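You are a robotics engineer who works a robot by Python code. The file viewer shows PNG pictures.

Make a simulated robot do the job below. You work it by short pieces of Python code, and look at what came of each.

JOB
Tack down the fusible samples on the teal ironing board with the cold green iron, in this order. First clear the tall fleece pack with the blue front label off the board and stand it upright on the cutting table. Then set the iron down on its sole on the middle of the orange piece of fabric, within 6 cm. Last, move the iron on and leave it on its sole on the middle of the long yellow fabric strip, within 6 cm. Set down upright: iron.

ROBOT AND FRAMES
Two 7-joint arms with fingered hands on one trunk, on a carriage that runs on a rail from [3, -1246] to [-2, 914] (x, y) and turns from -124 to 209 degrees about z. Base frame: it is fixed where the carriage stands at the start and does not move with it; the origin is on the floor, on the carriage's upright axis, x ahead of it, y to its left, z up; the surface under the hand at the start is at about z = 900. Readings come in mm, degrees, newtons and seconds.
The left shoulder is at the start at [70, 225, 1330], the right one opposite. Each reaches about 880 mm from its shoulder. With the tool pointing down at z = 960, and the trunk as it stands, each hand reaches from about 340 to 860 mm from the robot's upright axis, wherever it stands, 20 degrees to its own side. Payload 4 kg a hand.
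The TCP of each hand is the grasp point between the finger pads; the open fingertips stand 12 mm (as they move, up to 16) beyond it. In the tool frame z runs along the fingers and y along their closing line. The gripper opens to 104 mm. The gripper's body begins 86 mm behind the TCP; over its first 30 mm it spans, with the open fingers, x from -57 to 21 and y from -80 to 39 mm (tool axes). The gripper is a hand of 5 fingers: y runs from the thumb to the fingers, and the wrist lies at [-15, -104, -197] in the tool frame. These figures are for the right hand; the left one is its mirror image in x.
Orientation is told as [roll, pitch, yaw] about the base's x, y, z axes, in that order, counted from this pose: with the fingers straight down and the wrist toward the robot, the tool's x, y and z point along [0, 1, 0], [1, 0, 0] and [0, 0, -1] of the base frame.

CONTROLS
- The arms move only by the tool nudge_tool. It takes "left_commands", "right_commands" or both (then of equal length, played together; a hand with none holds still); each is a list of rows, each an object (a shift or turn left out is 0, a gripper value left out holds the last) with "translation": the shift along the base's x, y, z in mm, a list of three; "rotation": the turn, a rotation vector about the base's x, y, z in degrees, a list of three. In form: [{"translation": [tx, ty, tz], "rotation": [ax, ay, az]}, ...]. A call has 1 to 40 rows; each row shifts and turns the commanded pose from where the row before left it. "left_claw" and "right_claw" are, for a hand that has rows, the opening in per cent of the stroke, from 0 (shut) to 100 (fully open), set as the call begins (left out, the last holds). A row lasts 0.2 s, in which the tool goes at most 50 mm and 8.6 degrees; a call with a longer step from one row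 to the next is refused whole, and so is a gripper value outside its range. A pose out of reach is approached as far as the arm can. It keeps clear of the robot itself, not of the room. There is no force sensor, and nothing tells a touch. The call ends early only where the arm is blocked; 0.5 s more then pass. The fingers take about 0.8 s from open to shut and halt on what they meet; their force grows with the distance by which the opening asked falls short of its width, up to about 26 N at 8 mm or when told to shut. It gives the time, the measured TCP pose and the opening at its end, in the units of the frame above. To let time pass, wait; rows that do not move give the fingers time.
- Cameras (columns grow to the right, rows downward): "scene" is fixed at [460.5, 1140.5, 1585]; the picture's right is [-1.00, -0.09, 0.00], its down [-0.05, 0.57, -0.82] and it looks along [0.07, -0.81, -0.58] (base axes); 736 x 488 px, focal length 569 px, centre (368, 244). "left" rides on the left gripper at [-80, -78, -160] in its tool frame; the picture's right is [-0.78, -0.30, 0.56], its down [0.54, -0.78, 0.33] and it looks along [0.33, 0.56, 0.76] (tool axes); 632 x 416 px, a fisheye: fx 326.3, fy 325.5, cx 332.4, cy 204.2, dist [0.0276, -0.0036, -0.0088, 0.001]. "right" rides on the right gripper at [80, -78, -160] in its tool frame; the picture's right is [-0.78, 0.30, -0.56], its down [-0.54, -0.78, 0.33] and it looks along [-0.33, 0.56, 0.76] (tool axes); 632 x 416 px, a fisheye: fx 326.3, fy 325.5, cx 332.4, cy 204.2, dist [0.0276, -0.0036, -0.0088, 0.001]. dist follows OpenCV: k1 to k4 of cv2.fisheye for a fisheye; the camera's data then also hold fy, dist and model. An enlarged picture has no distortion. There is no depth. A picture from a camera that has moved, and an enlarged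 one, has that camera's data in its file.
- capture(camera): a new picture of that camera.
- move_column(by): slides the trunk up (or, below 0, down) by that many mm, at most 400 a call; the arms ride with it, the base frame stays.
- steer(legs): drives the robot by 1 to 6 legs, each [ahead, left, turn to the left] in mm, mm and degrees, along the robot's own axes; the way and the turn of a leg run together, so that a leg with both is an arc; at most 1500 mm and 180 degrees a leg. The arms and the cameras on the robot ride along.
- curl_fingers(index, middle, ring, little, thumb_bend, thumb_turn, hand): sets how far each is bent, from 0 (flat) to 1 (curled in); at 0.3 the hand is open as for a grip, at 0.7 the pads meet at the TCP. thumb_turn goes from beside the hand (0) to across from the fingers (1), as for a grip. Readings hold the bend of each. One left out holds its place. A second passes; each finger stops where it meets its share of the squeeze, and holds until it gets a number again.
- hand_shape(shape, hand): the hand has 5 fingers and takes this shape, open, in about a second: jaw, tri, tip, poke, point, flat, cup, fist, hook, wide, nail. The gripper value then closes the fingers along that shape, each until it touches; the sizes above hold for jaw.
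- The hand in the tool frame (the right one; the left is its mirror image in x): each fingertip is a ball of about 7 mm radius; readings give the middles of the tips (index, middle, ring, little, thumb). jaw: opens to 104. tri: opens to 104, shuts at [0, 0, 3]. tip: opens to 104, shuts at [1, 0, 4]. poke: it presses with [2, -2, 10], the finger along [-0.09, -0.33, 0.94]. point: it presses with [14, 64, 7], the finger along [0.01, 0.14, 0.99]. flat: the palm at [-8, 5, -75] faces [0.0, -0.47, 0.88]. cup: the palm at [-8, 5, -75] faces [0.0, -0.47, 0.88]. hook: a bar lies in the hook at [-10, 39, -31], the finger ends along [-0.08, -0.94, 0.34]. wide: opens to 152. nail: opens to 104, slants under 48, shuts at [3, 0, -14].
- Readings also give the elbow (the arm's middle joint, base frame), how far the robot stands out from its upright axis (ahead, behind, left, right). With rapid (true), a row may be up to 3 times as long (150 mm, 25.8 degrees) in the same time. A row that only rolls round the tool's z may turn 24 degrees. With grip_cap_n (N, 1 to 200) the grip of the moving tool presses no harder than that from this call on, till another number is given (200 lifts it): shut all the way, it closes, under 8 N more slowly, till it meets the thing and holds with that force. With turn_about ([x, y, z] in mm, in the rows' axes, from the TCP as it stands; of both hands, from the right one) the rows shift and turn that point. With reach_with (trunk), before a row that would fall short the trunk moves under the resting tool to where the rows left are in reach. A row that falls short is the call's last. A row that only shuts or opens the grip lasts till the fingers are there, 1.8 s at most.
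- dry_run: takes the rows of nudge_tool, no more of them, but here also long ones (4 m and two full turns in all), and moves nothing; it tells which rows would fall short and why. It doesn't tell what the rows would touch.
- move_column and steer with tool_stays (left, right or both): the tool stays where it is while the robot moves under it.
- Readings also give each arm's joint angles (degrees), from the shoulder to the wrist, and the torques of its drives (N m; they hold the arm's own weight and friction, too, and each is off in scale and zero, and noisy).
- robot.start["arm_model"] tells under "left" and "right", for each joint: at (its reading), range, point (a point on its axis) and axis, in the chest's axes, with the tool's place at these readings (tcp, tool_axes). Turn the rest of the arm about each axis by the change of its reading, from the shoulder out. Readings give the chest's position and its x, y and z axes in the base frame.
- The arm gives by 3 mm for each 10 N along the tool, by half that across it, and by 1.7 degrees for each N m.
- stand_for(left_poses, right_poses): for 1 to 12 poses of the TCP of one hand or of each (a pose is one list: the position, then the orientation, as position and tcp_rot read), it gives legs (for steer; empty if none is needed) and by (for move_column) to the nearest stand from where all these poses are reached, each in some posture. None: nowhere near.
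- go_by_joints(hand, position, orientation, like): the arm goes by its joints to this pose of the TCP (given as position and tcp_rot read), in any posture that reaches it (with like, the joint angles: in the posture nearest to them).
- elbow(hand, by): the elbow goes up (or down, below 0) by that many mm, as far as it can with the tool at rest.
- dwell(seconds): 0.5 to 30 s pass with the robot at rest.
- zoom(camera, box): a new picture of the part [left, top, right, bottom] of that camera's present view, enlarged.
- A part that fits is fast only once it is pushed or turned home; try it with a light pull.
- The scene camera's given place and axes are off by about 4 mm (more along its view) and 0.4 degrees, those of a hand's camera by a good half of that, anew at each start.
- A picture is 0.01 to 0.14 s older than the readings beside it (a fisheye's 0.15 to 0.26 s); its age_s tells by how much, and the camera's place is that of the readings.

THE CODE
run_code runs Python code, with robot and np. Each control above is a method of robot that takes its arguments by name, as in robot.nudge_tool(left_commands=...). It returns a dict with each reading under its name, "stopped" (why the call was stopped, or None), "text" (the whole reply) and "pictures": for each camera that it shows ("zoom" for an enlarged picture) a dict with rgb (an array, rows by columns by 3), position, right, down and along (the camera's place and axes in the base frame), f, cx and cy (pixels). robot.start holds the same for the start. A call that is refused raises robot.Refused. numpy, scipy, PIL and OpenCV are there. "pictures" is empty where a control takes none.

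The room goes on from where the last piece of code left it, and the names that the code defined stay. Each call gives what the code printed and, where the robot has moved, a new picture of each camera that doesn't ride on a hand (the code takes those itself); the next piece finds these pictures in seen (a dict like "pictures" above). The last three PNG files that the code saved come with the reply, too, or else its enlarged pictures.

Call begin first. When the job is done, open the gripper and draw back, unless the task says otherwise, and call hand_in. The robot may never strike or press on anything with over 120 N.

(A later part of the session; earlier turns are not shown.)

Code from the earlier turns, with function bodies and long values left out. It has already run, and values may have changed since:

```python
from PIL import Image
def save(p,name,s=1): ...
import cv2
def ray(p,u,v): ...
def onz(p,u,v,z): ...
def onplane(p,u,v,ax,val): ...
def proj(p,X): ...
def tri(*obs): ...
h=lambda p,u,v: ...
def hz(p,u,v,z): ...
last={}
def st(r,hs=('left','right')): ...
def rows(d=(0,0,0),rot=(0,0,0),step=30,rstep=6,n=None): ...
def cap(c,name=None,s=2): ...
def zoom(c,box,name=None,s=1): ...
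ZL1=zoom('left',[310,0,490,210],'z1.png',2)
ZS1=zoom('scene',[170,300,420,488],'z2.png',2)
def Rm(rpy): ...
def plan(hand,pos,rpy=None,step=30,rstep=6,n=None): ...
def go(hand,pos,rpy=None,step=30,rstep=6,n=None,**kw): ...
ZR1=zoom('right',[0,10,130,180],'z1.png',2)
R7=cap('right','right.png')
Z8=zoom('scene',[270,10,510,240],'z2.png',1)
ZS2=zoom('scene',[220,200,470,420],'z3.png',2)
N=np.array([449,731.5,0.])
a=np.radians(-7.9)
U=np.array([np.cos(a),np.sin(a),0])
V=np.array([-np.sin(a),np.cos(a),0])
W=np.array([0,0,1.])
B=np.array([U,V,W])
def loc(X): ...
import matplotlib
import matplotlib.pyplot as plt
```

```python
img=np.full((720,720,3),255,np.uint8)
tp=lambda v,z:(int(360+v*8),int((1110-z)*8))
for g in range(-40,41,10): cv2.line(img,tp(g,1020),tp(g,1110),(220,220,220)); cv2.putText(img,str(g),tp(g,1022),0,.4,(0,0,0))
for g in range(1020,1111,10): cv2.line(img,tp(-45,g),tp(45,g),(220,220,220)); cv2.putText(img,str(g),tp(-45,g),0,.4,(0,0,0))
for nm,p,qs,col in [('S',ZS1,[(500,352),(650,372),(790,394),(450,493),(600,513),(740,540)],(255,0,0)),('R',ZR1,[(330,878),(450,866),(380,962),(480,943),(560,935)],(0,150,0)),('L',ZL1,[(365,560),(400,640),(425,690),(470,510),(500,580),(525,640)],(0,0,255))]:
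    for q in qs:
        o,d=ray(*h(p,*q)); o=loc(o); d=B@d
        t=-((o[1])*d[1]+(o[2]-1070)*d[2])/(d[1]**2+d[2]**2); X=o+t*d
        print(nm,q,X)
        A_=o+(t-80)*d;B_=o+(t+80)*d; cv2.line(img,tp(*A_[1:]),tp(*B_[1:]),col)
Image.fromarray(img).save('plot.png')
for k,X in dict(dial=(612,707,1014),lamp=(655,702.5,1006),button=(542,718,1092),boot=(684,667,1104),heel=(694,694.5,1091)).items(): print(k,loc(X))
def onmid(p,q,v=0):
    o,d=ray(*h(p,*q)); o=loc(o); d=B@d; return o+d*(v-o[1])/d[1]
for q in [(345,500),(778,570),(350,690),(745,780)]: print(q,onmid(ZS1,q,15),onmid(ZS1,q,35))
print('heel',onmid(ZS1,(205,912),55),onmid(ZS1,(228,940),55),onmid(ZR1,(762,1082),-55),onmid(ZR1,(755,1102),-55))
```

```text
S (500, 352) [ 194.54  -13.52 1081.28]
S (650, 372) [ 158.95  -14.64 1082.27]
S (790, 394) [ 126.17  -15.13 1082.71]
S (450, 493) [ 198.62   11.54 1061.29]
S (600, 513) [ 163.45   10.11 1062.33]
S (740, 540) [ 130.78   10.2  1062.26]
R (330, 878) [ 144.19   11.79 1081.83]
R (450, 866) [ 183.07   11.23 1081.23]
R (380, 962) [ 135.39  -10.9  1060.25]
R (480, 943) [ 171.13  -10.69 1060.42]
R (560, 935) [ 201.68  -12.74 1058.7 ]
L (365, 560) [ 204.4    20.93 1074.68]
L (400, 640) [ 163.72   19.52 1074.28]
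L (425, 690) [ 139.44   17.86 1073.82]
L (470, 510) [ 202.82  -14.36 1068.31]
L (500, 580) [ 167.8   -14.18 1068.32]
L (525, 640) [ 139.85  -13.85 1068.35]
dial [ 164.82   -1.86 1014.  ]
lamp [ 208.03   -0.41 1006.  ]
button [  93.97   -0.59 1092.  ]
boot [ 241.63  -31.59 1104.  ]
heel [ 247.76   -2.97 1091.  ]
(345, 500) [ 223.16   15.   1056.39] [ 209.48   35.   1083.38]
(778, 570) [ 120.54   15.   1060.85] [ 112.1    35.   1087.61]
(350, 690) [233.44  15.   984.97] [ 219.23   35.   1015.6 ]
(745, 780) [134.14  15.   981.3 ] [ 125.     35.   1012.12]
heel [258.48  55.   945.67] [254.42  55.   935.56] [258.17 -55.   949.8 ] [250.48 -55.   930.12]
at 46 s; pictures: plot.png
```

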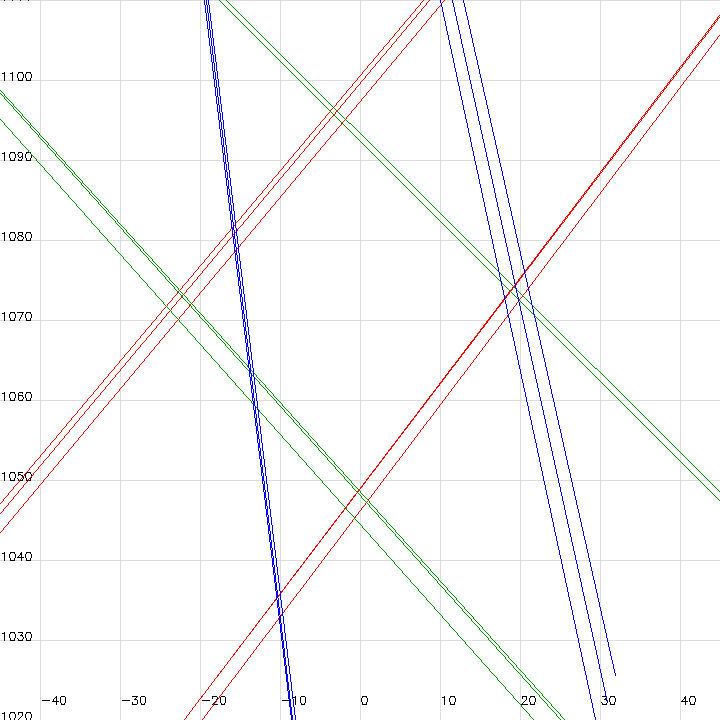

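```python
T0=np.array([[0,1,0],[1,0,0],[0,0,-1.]]).T
def toolR(hand): return Rm(last[hand+'_tcp_rot']).as_matrix()@T0
def t2b(hand,X): return np.array(last[hand+'_position'])+np.atleast_2d(X)@toolR(hand).T
ims=[]
for c in (30,5):
    r=st(robot.nudge_tool(left_commands=[{}],left_claw=c,grip_cap_n=200),('left',)); print(r['left_bend'],r['left_fingertips'])
    z=zoom('scene',[500,130,736,300]); im=cv2.resize(z['rgb'],None,fx=2,fy=2,interpolation=cv2.INTER_CUBIC)
    th=np.linspace(0,2*np.pi,40)
    for zc,col in ((-20,(255,0,0)),(-32,(0,0,255))):
        pts=proj(z,t2b('left',np.c_[0*th,16*np.cos(th),zc+16*np.sin(th)]))*2+.5
        cv2.polylines(im,[pts.astype(np.int32)],True,col,1)
    Image.fromarray(im).save('z%d.png'%c)
L3=cap('left','left.png')
```

```text
t 49.9 stopped None
left [291.6, 739.6, 1298.2] [0.0, 0.0, 0.1] gap 32.2 J [80.1, 124.7, -48.9, 128.9, 109.5, -74.7, 10.9] el [-107.0, 795.0, 1374.6]
[0.59, 0.58, 0.58, 0.58, 0.57, 1.0] [[-5.9, 21.9, 3.5], [11.1, 23.1, 4.9], [26.9, 24.3, -0.1], [42.7, 24.9, -11.6], [-0.2, -22.5, 4.2]]
t 52.7 stopped None
left [291.2, 738.1, 1297.7] [0.0, 0.0, 0.1] gap 4.8 J [80.1, 124.7, -48.8, 128.9, 109.6, -74.8, 10.9] el [-107.7, 791.6, 1371.3]
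[0.7, 0.7, 0.68, 0.67, 0.68, 1.0] [[-5.7, 6.0, 3.0], [11.2, 8.4, 3.0], [26.6, 10.2, 0.1], [42.7, 12.3, -11.6], [0.0, -5.1, 0.4]]
at 54 s; pictures: scene, z30.png, z5.png, left.png
```

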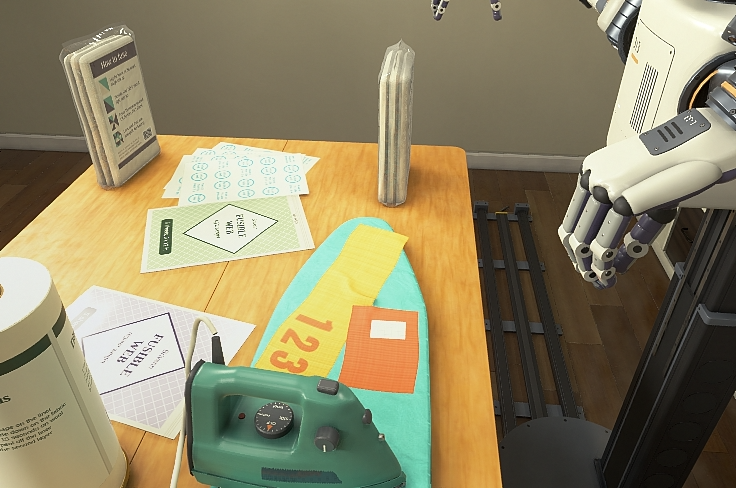

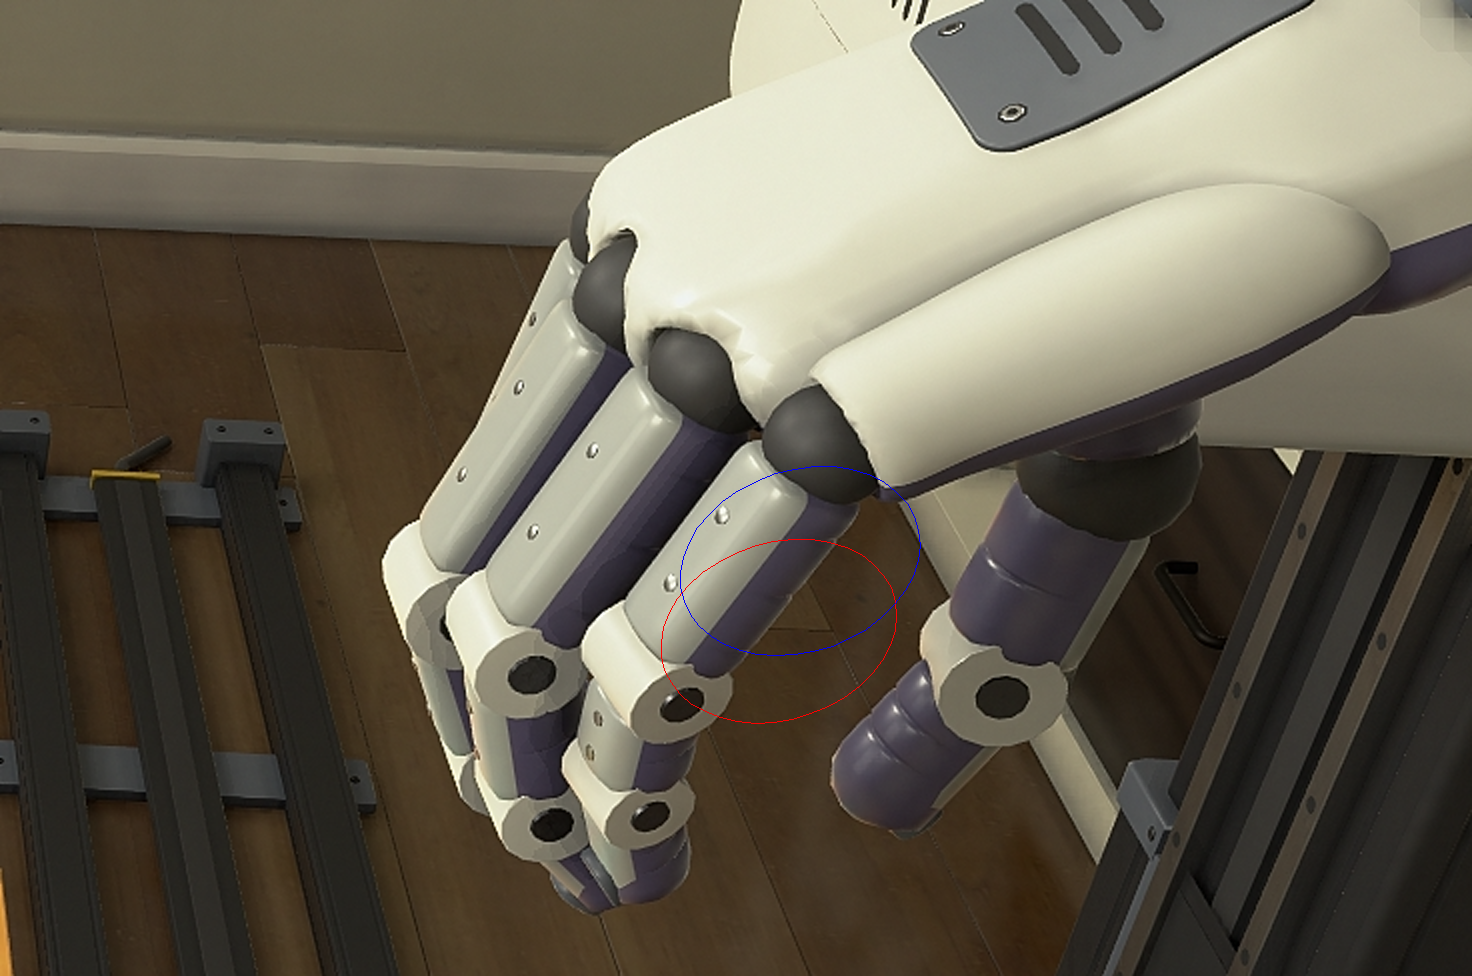

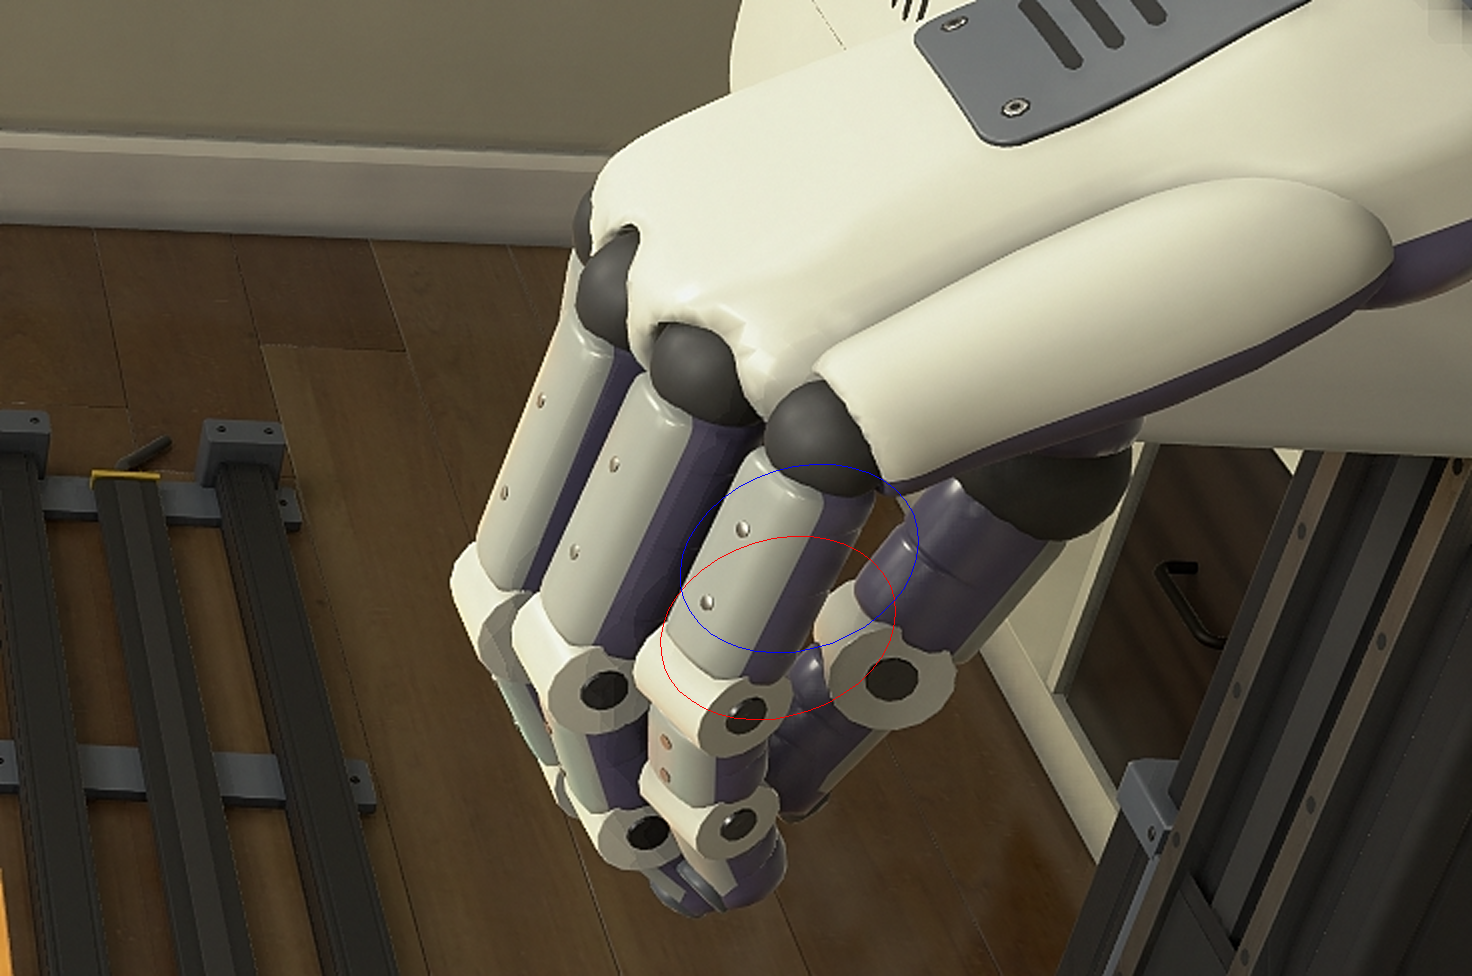

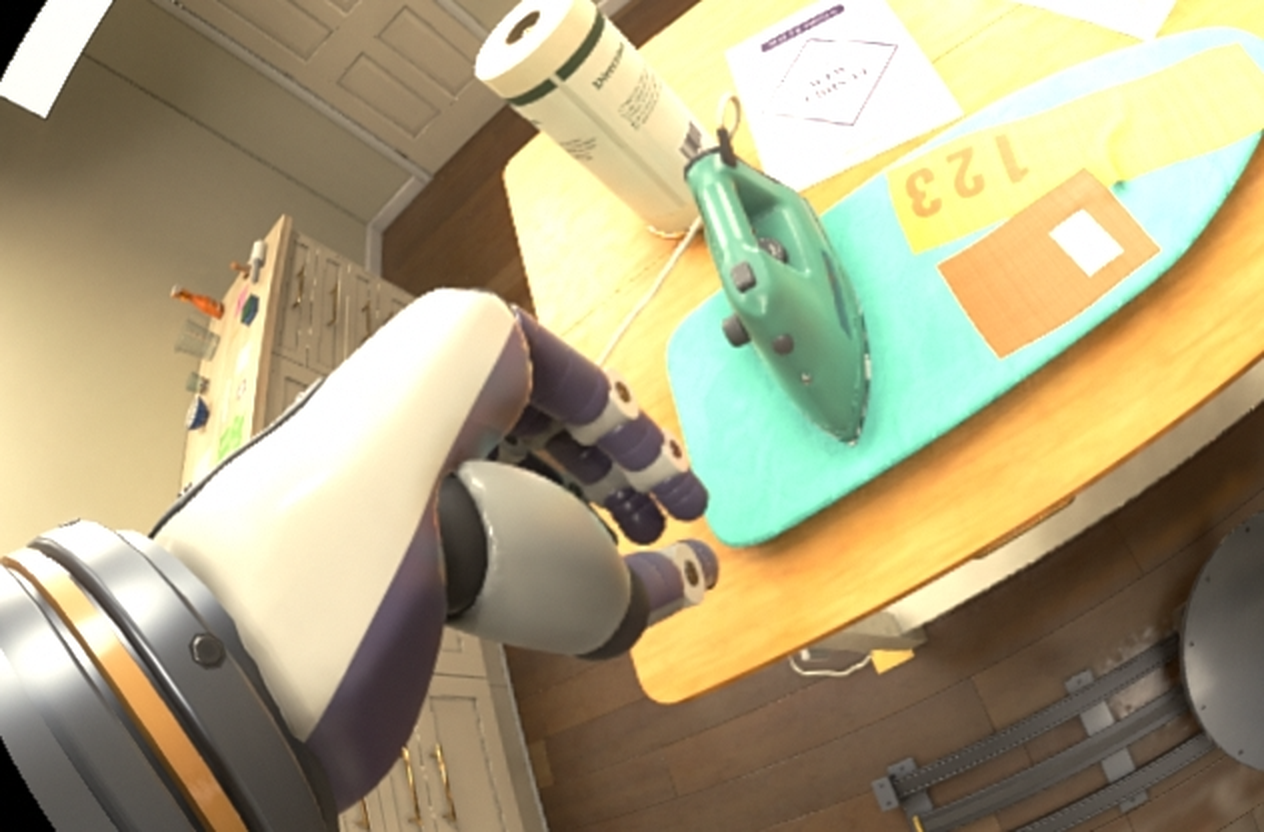

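```python
r=st(robot.nudge_tool(left_commands=[{}],left_claw=85),('left',))
yl=[(804,104),(752,170),(712,242),(630,340),(555,450),(460,545),(335,735)]
yr=[(1020,167),(992,218),(955,300),(905,380),(862,465),(738,635),(657,782)]
print(np.array([hz(ZS2,*q,929.5) for q in yl]));print(np.array([hz(ZS2,*q,929.5) for q in yr]))
print('R7',[hz(R7,*q,929.5) for q in [(211,364),(311,298),(108,32),(25,72)]])
print('L3',[hz(L3,*q,929.5) for q in [(913,253),(888,171),(1241,43)]])
print('orange',np.array([hz(L3,*q,929.5) for q in [(938,263),(1003,358),(1161,247),(1086,167)]]))
G=N+146*U+1*V; print(G)
print(robot.stand_for(left_poses=[[G[0],G[1],1050,0,0,-98],[G[0],G[1],1180,0,0,-98],[550,620,1120,0,0,-50],[496,503,1050,0,0,0],[496,503,1120,0,0,0],[580,376,1050,0,0,-14],[580,376,1200,0,0,-14]])['text'])
```

```text
t 57.2 stopped None
left [291.2, 738.2, 1297.7] [0.0, 0.0, 0.1] gap 89.1 J [80.1, 124.7, -48.8, 128.9, 109.6, -74.7, 10.9] el [-107.7, 791.6, 1371.3]
[[564.93 138.42 929.5 ]
 [583.2  195.64 929.5 ]
 [594.29 252.68 929.5 ]
 [619.51 324.46 929.5 ]
 [638.21 396.17 929.5 ]
 [664.16 453.13 929.5 ]
 [687.26 551.06 929.5 ]]
[[460.97 182.46 929.5 ]
 [472.25 223.77 929.5 ]
 [485.7  285.19 929.5 ]
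 [503.39 340.65 929.5 ]
 [516.73 394.48 929.5 ]
 [554.02 490.94 929.5 ]
 [573.08 562.37 929.5 ]]
R7 [array([463.29, 177.6 , 929.5 ]), array([566.62, 142.65, 929.5 ]), array([680.41, 550.04, 929.5 ]), array([580.13, 582.15, 929.5 ])]
L3 [array([584.76, 590.41, 929.5 ]), array([689.71, 554.52, 929.5 ]), array([567.16, 136.29, 929.5 ])]
orange [[559.16 577.42 929.5 ]
 [442.5  582.74 929.5 ]
 [442.36 403.31 929.5 ]
 [553.42 399.13 929.5 ]]
[593.75 712.42   0.  ]
legs: [[-0.7, 151.7, 0.0], [0.0, 0.0, -15.0]]
by: 0.0
at 58 s; pictures: scene
```

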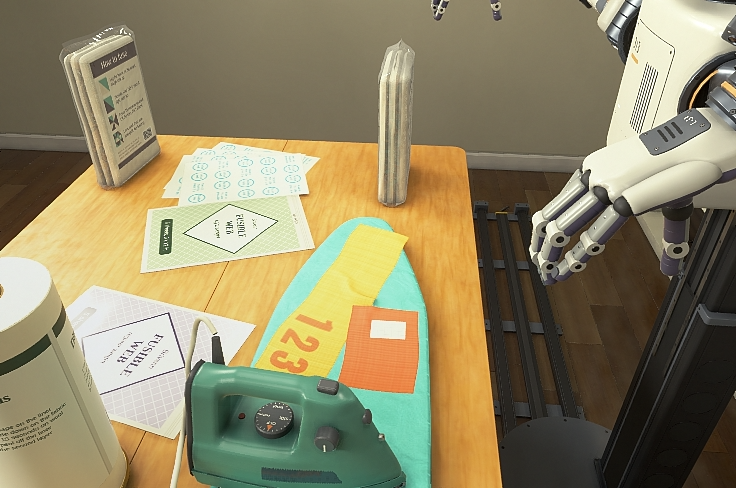

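```python
go('left',(380,640,1290),(0,0,-20))
r=st(robot.steer(legs=[[0,200,0],[0,0,-15]])); print(r['robot x, y, heading'])
def path(hand,wps):
    p=np.array(last[hand+'_position'],float);R_=Rm(last[hand+'_tcp_rot']);out=[]
    for w in wps:
        q=np.array(w[:3],float);R2_=Rm(w[3:])
        out.append({'translation':(q-p).tolist(),'rotation':(R2_*R_.inv()).as_rotvec(degrees=True).tolist()});p=q;R_=R2_
    return out
wp=[[G[0],G[1],1200,0,0,-98],[G[0],G[1],1050,0,0,-98],[G[0],G[1],1110,0,0,-98],[498,502,1110,0,0,0],[498,502,1050,0,0,0],[498,502,1110,0,0,0],[574,376,1110,0,0,-16],[574,376,1050,0,0,-16],[574,376,1200,0,0,-16]]
print(robot.dry_run(left_commands=path('left',wp))['text'])
```

```text
t 61.3 stopped None
left [379.5, 638.9, 1291.2] [0.0, -0.1, -20.2] gap 89.5 J [72.2, 97.9, -39.7, 128.0, 103.5, -77.7, 15.0] el [43.7, 842.5, 1354.1]
t 64.2 stopped None
left [458.8, 730.1, 1289.6] [0.1, 0.0, -35.0] gap 89.5 J [72.2, 97.9, -39.8, 128.0, 103.6, -77.7, 14.9] el [186.3, 1014.6, 1352.1]
right [270.0, 55.6, 1309.1] [0.1, 0.1, -14.9] gap 97.6 J [112.5, 89.6, -70.2, 133.5, -86.4, 93.9, -135.9] el [-62.9, -86.5, 1341.6]
[-2.5, 479.4, -15.1]
every row is in reach
left fingertips at the last pose, as now bent (base frame): [[622.0, 356.0, 1196.0], [627.0, 372.0, 1196.0], [632.0, 388.0, 1200.0], [632.0, 403.0, 1215.0], [525.0, 390.0, 1197.0]]
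at 64 s; pictures: scene
```

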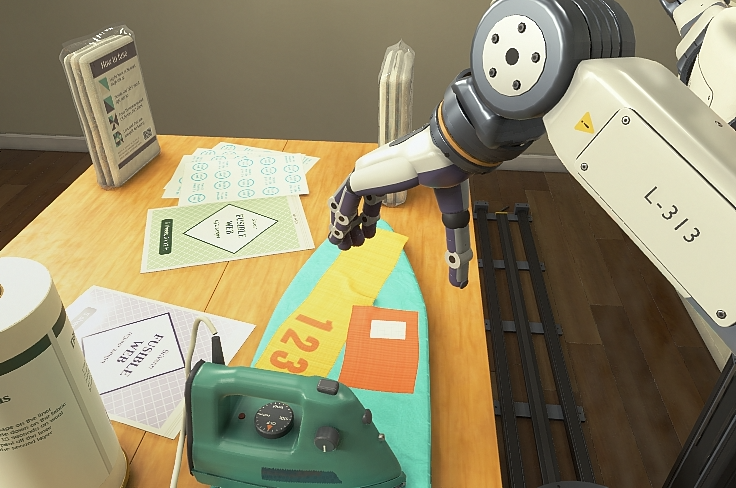

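```python
go('left',(G[0],G[1],1200),(0,0,-98),step=25,rstep=6)
go('left',(G[0],G[1],1135),(0,0,-98),step=20)
def overlay(p,name,s=2,extra=None):
    im=cv2.resize(p['rgb'],None,fx=s,fy=s,interpolation=cv2.INTER_CUBIC)
    def pl(X,col,closed=False): cv2.polylines(im,[((proj(p,X)+.5)*s).astype(np.int32)],closed,col,1)
    ss=np.linspace(122,222,12)
    for v,z in ((0,1088),(16,1072),(-16,1072)): pl([N+s_*U+v*V+z*W for s_ in ss],(255,0,0))
    for X in [(542,718,1092),(495.7,725,1051.4),(478.4,727.9,1018),(449,731.7,935.6),(684.4,667.7,1104.4)]:
        q=(proj(p,X)[0]+.5)*s; cv2.circle(im,(int(q[0]),int(q[1])),4,(255,255,0),1)
    Image.fromarray(im).save(name)
L4=cap('left'); overlay(L4,'left.png')
print(last['left_joint torques'])
```

```text
t 69.8 stopped None
left [595.8, 712.4, 1201.2] [0.0, -0.3, -98.1] gap 89.5 J [68.7, 64.6, -46.7, 82.6, 112.3, -96.9, -62.0] el [352.6, 931.7, 1281.1]
t 71.3 stopped None
left [593.8, 712.0, 1133.2] [-0.2, 0.3, -98.2] gap 89.5 J [61.3, 66.3, -49.4, 84.6, 111.6, -88.9, -66.7] el [339.1, 941.7, 1265.1]
[12.42, 5.98, 7.31, 1.87, 0.71, 0.28, 0.03]
at 72 s; pictures: scene, left.png
```

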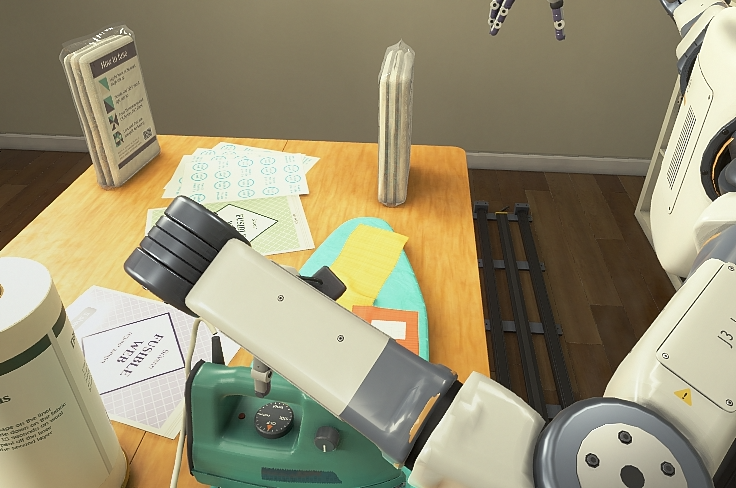

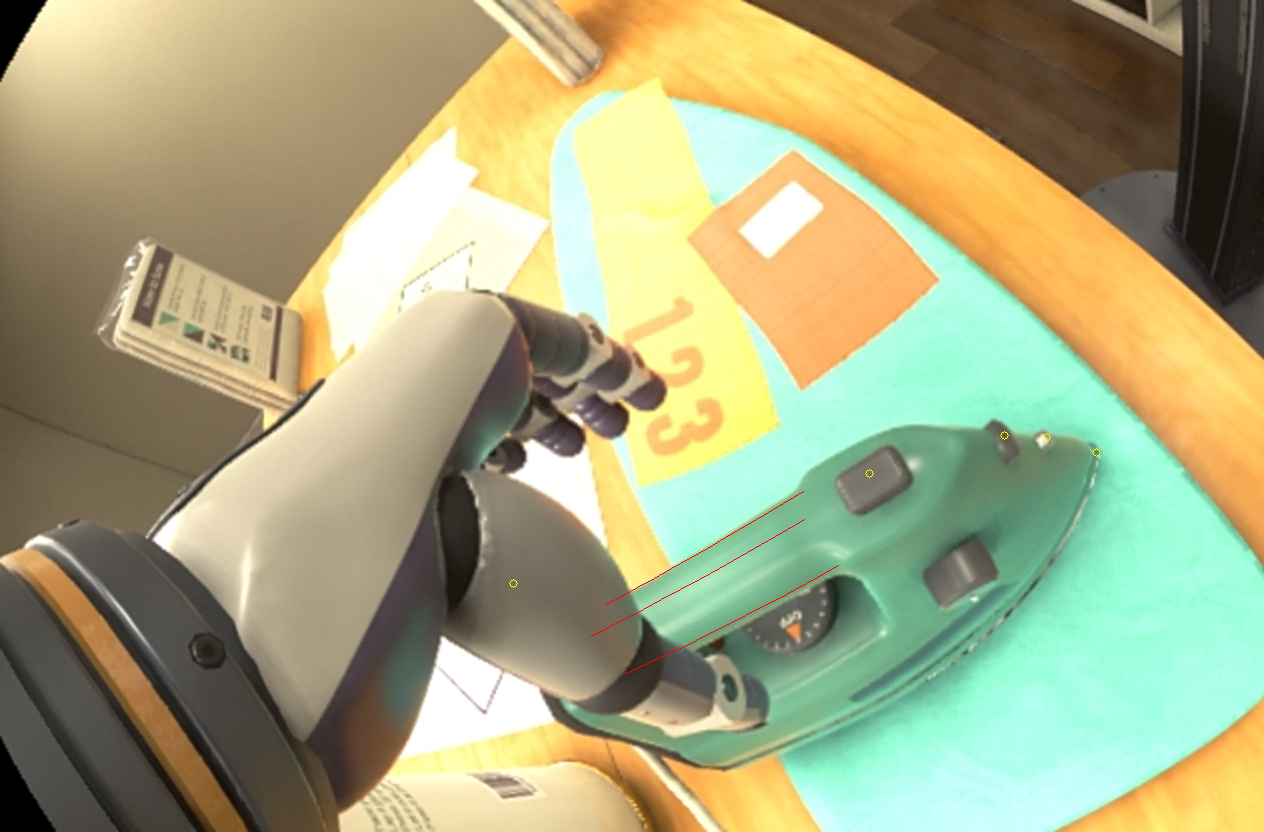

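```python
G2=N+146*U+3*V
go('left',(G2[0],G2[1],1080),(0,0,-98),step=15)
go('left',(G2[0],G2[1],1050),(0,0,-98),step=8)
L5=cap('left'); overlay(L5,'left.png'); z=zoom('scene',[150,280,460,488],'z1.png')
print(last['left_joint torques'],last['left_fingertips'])
tq0=np.array(last['left_joint torques'])
```

```text
t 75.0 stopped None
left [592.0, 716.1, 1080.5] [0.3, -0.1, -97.7] gap 89.5 J [54.5, 67.0, -49.9, 84.4, 111.1, -82.6, -71.5] el [327.6, 946.4, 1253.7]
t 76.4 stopped None
left [593.7, 712.7, 1049.9] [-0.1, -0.2, -98.2] gap 89.5 J [53.5, 65.6, -52.8, 82.1, 111.1, -80.1, -74.4] el [333.3, 939.1, 1246.6]
[11.91, 7.37, 7.51, 1.68, 0.74, 0.14, -0.04] [[-5.3, 51.4, 4.3], [10.5, 51.5, 4.1], [28.5, 51.7, 0.3], [41.7, 47.9, -14.7], [0.2, -51.7, 2.2]]
at 78 s; pictures: scene, left.png, z1.png
```

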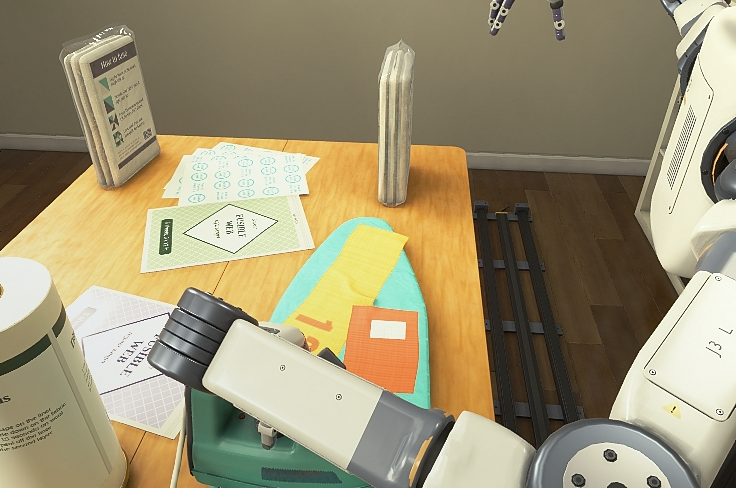

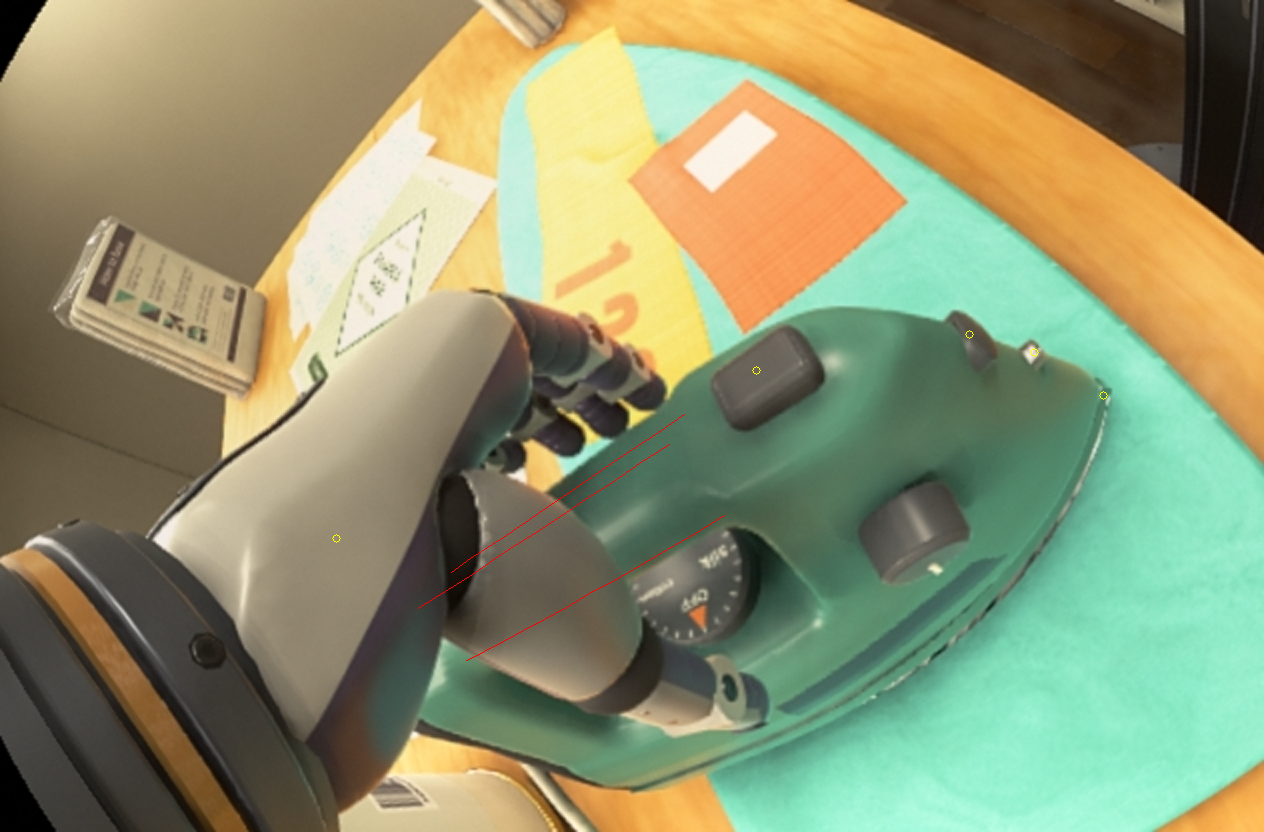

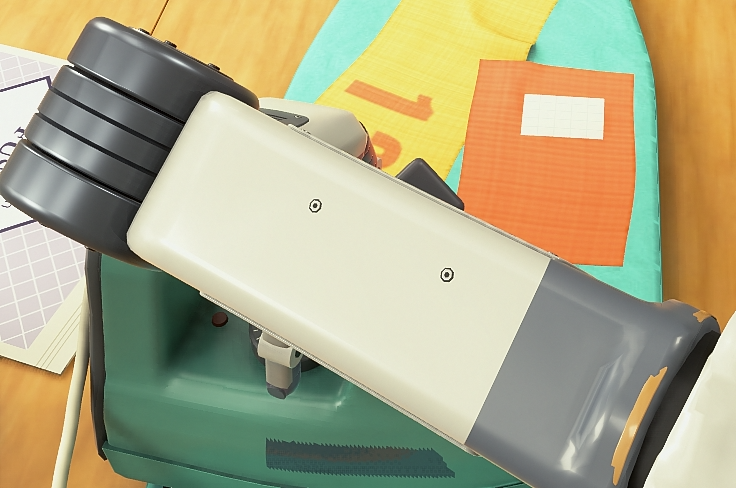

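```python
go('right',(320,120,1230),(0,0,25))
r=st(robot.nudge_tool(left_commands=[{}],left_claw=45),('left',))
r=st(robot.nudge_tool(left_commands=[{}],left_claw=0,grip_cap_n=200),('left',))
r=st(robot.dwell(seconds=1.0),('left',))
print(r['left_bend'],r['left_fingertips'],r['left_joint torques'])
L6=cap('left'); overlay(L6,'left.png'); R8=cap('right','right.png')
def zat(c,p,X,half,name,s=1):
    q=proj(p,X)[0]; W_,H_=p['rgb'].shape[1],p['rgb'].shape[0]
    box=[max(0,q[0]-half),max(0,q[1]-half),min(W_,q[0]+half),min(H_,q[1]+half)]
    return zoom(c,[int(b) for b in box],name,s)
ZR2=zat('right',R8,(590,710,1020),70,'z1.png',2)
```

```text
t 81.5 stopped None
right [319.0, 119.9, 1229.5] [0.0, 0.1, 24.9] gap 97.6 J [99.4, 85.9, -78.4, 132.2, -80.6, 68.3, -171.2] el [-37.9, -91.9, 1339.1]
t 82.8 stopped None
left [593.8, 712.9, 1050.2] [0.0, -0.2, -98.2] gap 46.2 J [53.5, 65.6, -52.7, 82.2, 111.1, -80.1, -74.4] el [330.0, 939.2, 1246.9]
t 84.7 stopped None
left [593.7, 712.3, 1049.5] [-0.1, -0.1, -98.3] gap 7.4 J [53.4, 65.6, -52.8, 82.1, 111.1, -80.1, -74.5] el [333.2, 938.0, 1244.6]
t 85.8 stopped None
left [595.8, 712.5, 1047.4] [-0.3, -0.4, -98.3] gap 7.0 J [53.3, 65.5, -52.8, 81.8, 111.3, -80.2, -74.8] el [333.2, 938.0, 1244.6]
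[0.71, 0.73, 0.72, 0.66, 0.66, 1.0] [[-7.0, 6.1, 2.3], [11.0, -0.9, 0.3], [26.9, 1.6, -0.6], [42.7, 14.5, -11.9], [-0.3, -8.7, 1.8]] [14.28, 7.19, 9.32, 2.93, 1.52, 0.4, 0.11]
at 88 s; pictures: scene, left.png, right.png, z1.png
```

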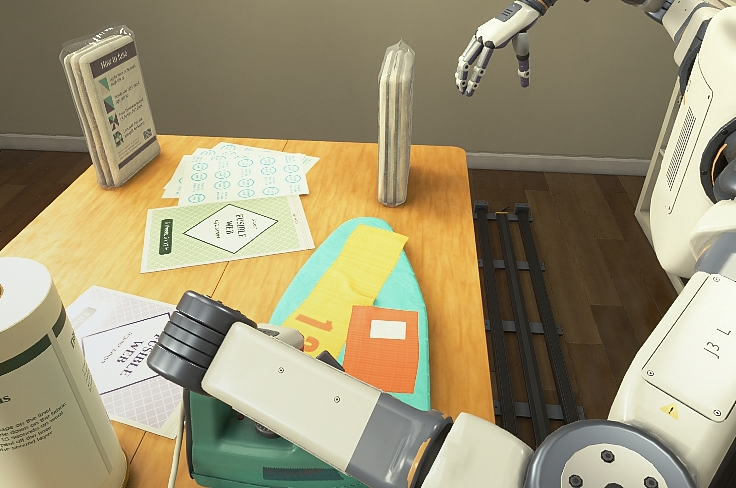

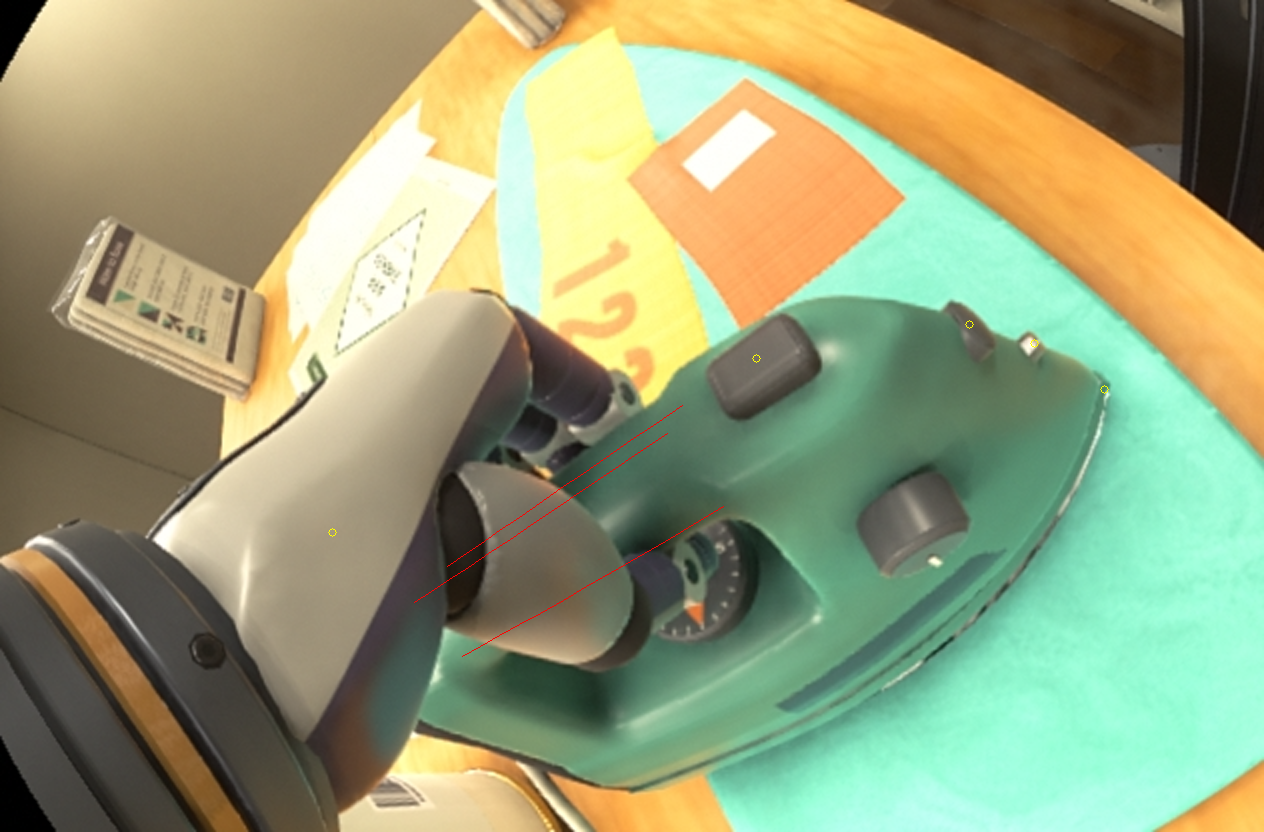

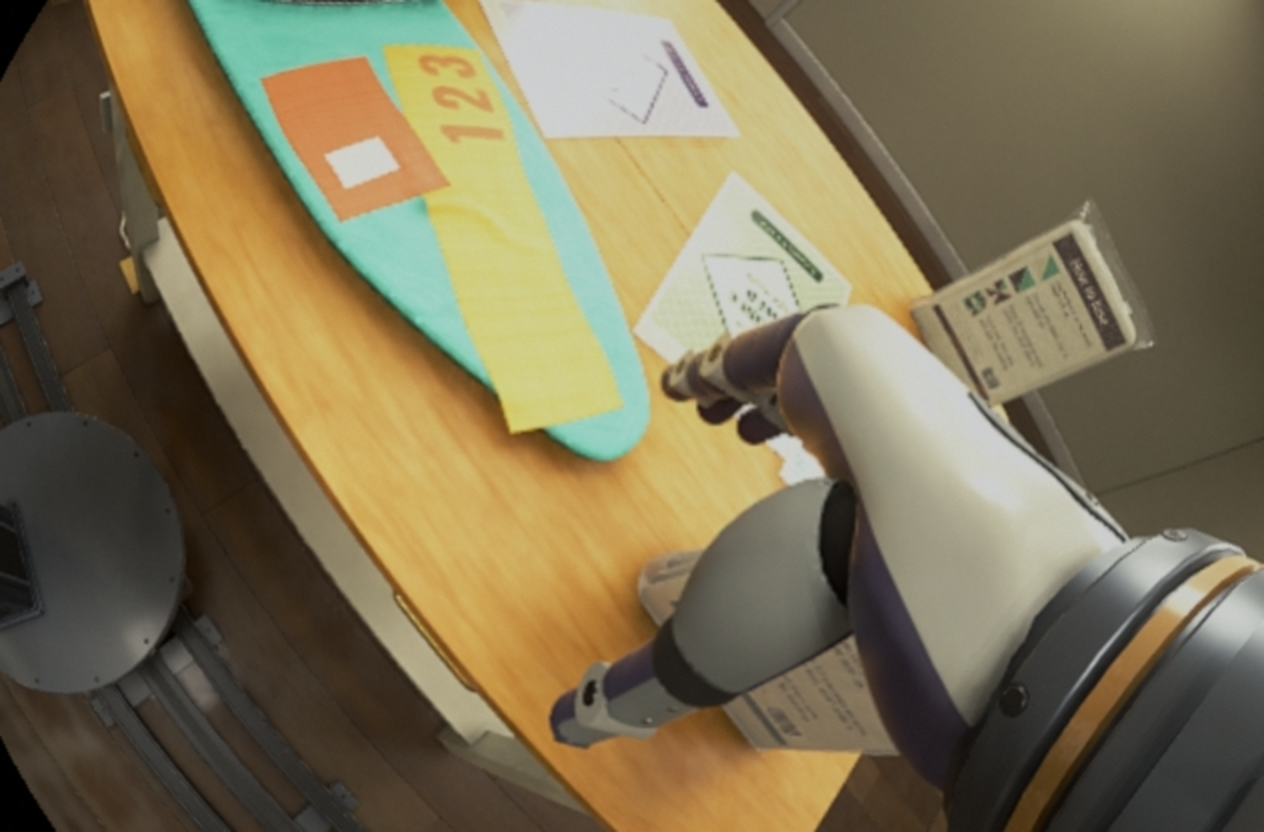

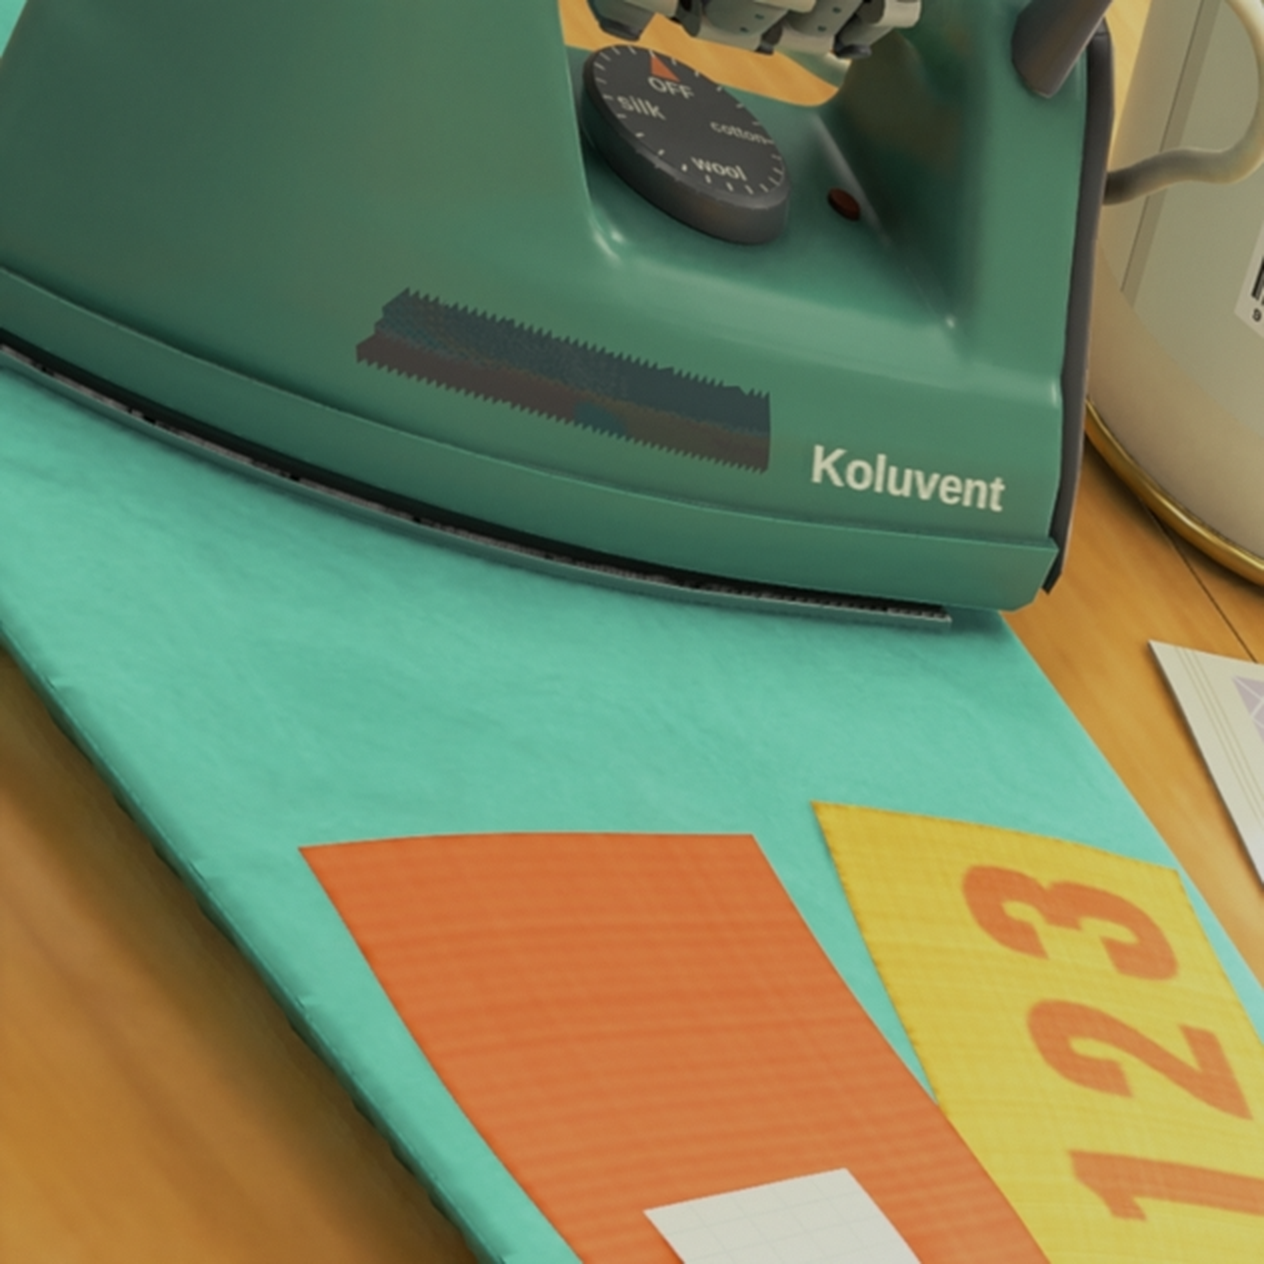

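```python
r=st(robot.nudge_tool(right_commands=rows((0,0,0),rot=(12,-6,0))),('right',))
r=st(robot.nudge_tool(left_commands=rows((0,0,28),step=4)),('left',))
print(r['left_bend'],r['left_fingertips'],r['left_joint torques'])
L7=cap('left','left.png'); R8=cap('right')
ZR3=zat('right',R8,(590,710,1040),85,'z1.png',2)
```

```text
t 94.1 stopped None
right [320.2, 120.3, 1229.2] [7.2, -8.5, 24.1] gap 97.6 J [24.5, 50.7, 15.3, 131.4, -91.1, 99.1, -172.7] el [41.9, -38.2, 1142.3]
t 96.2 stopped None
left [596.6, 714.0, 1078.2] [-0.3, 0.0, -97.8] gap 5.8 J [56.7, 66.5, -52.6, 83.2, 111.6, -82.7, -71.8] el [331.0, 940.1, 1257.4]
[0.71, 0.73, 0.72, 0.7, 0.67, 1.0] [[-8.4, 6.1, 3.2], [11.0, -0.9, 0.3], [26.8, -0.4, -0.7], [42.1, 10.0, -13.1], [-0.5, -7.9, 1.8]] [17.87, 6.52, 12.12, 2.83, 2.17, 0.64, -0.04]
at 98 s; pictures: scene, left.png, z1.png
```

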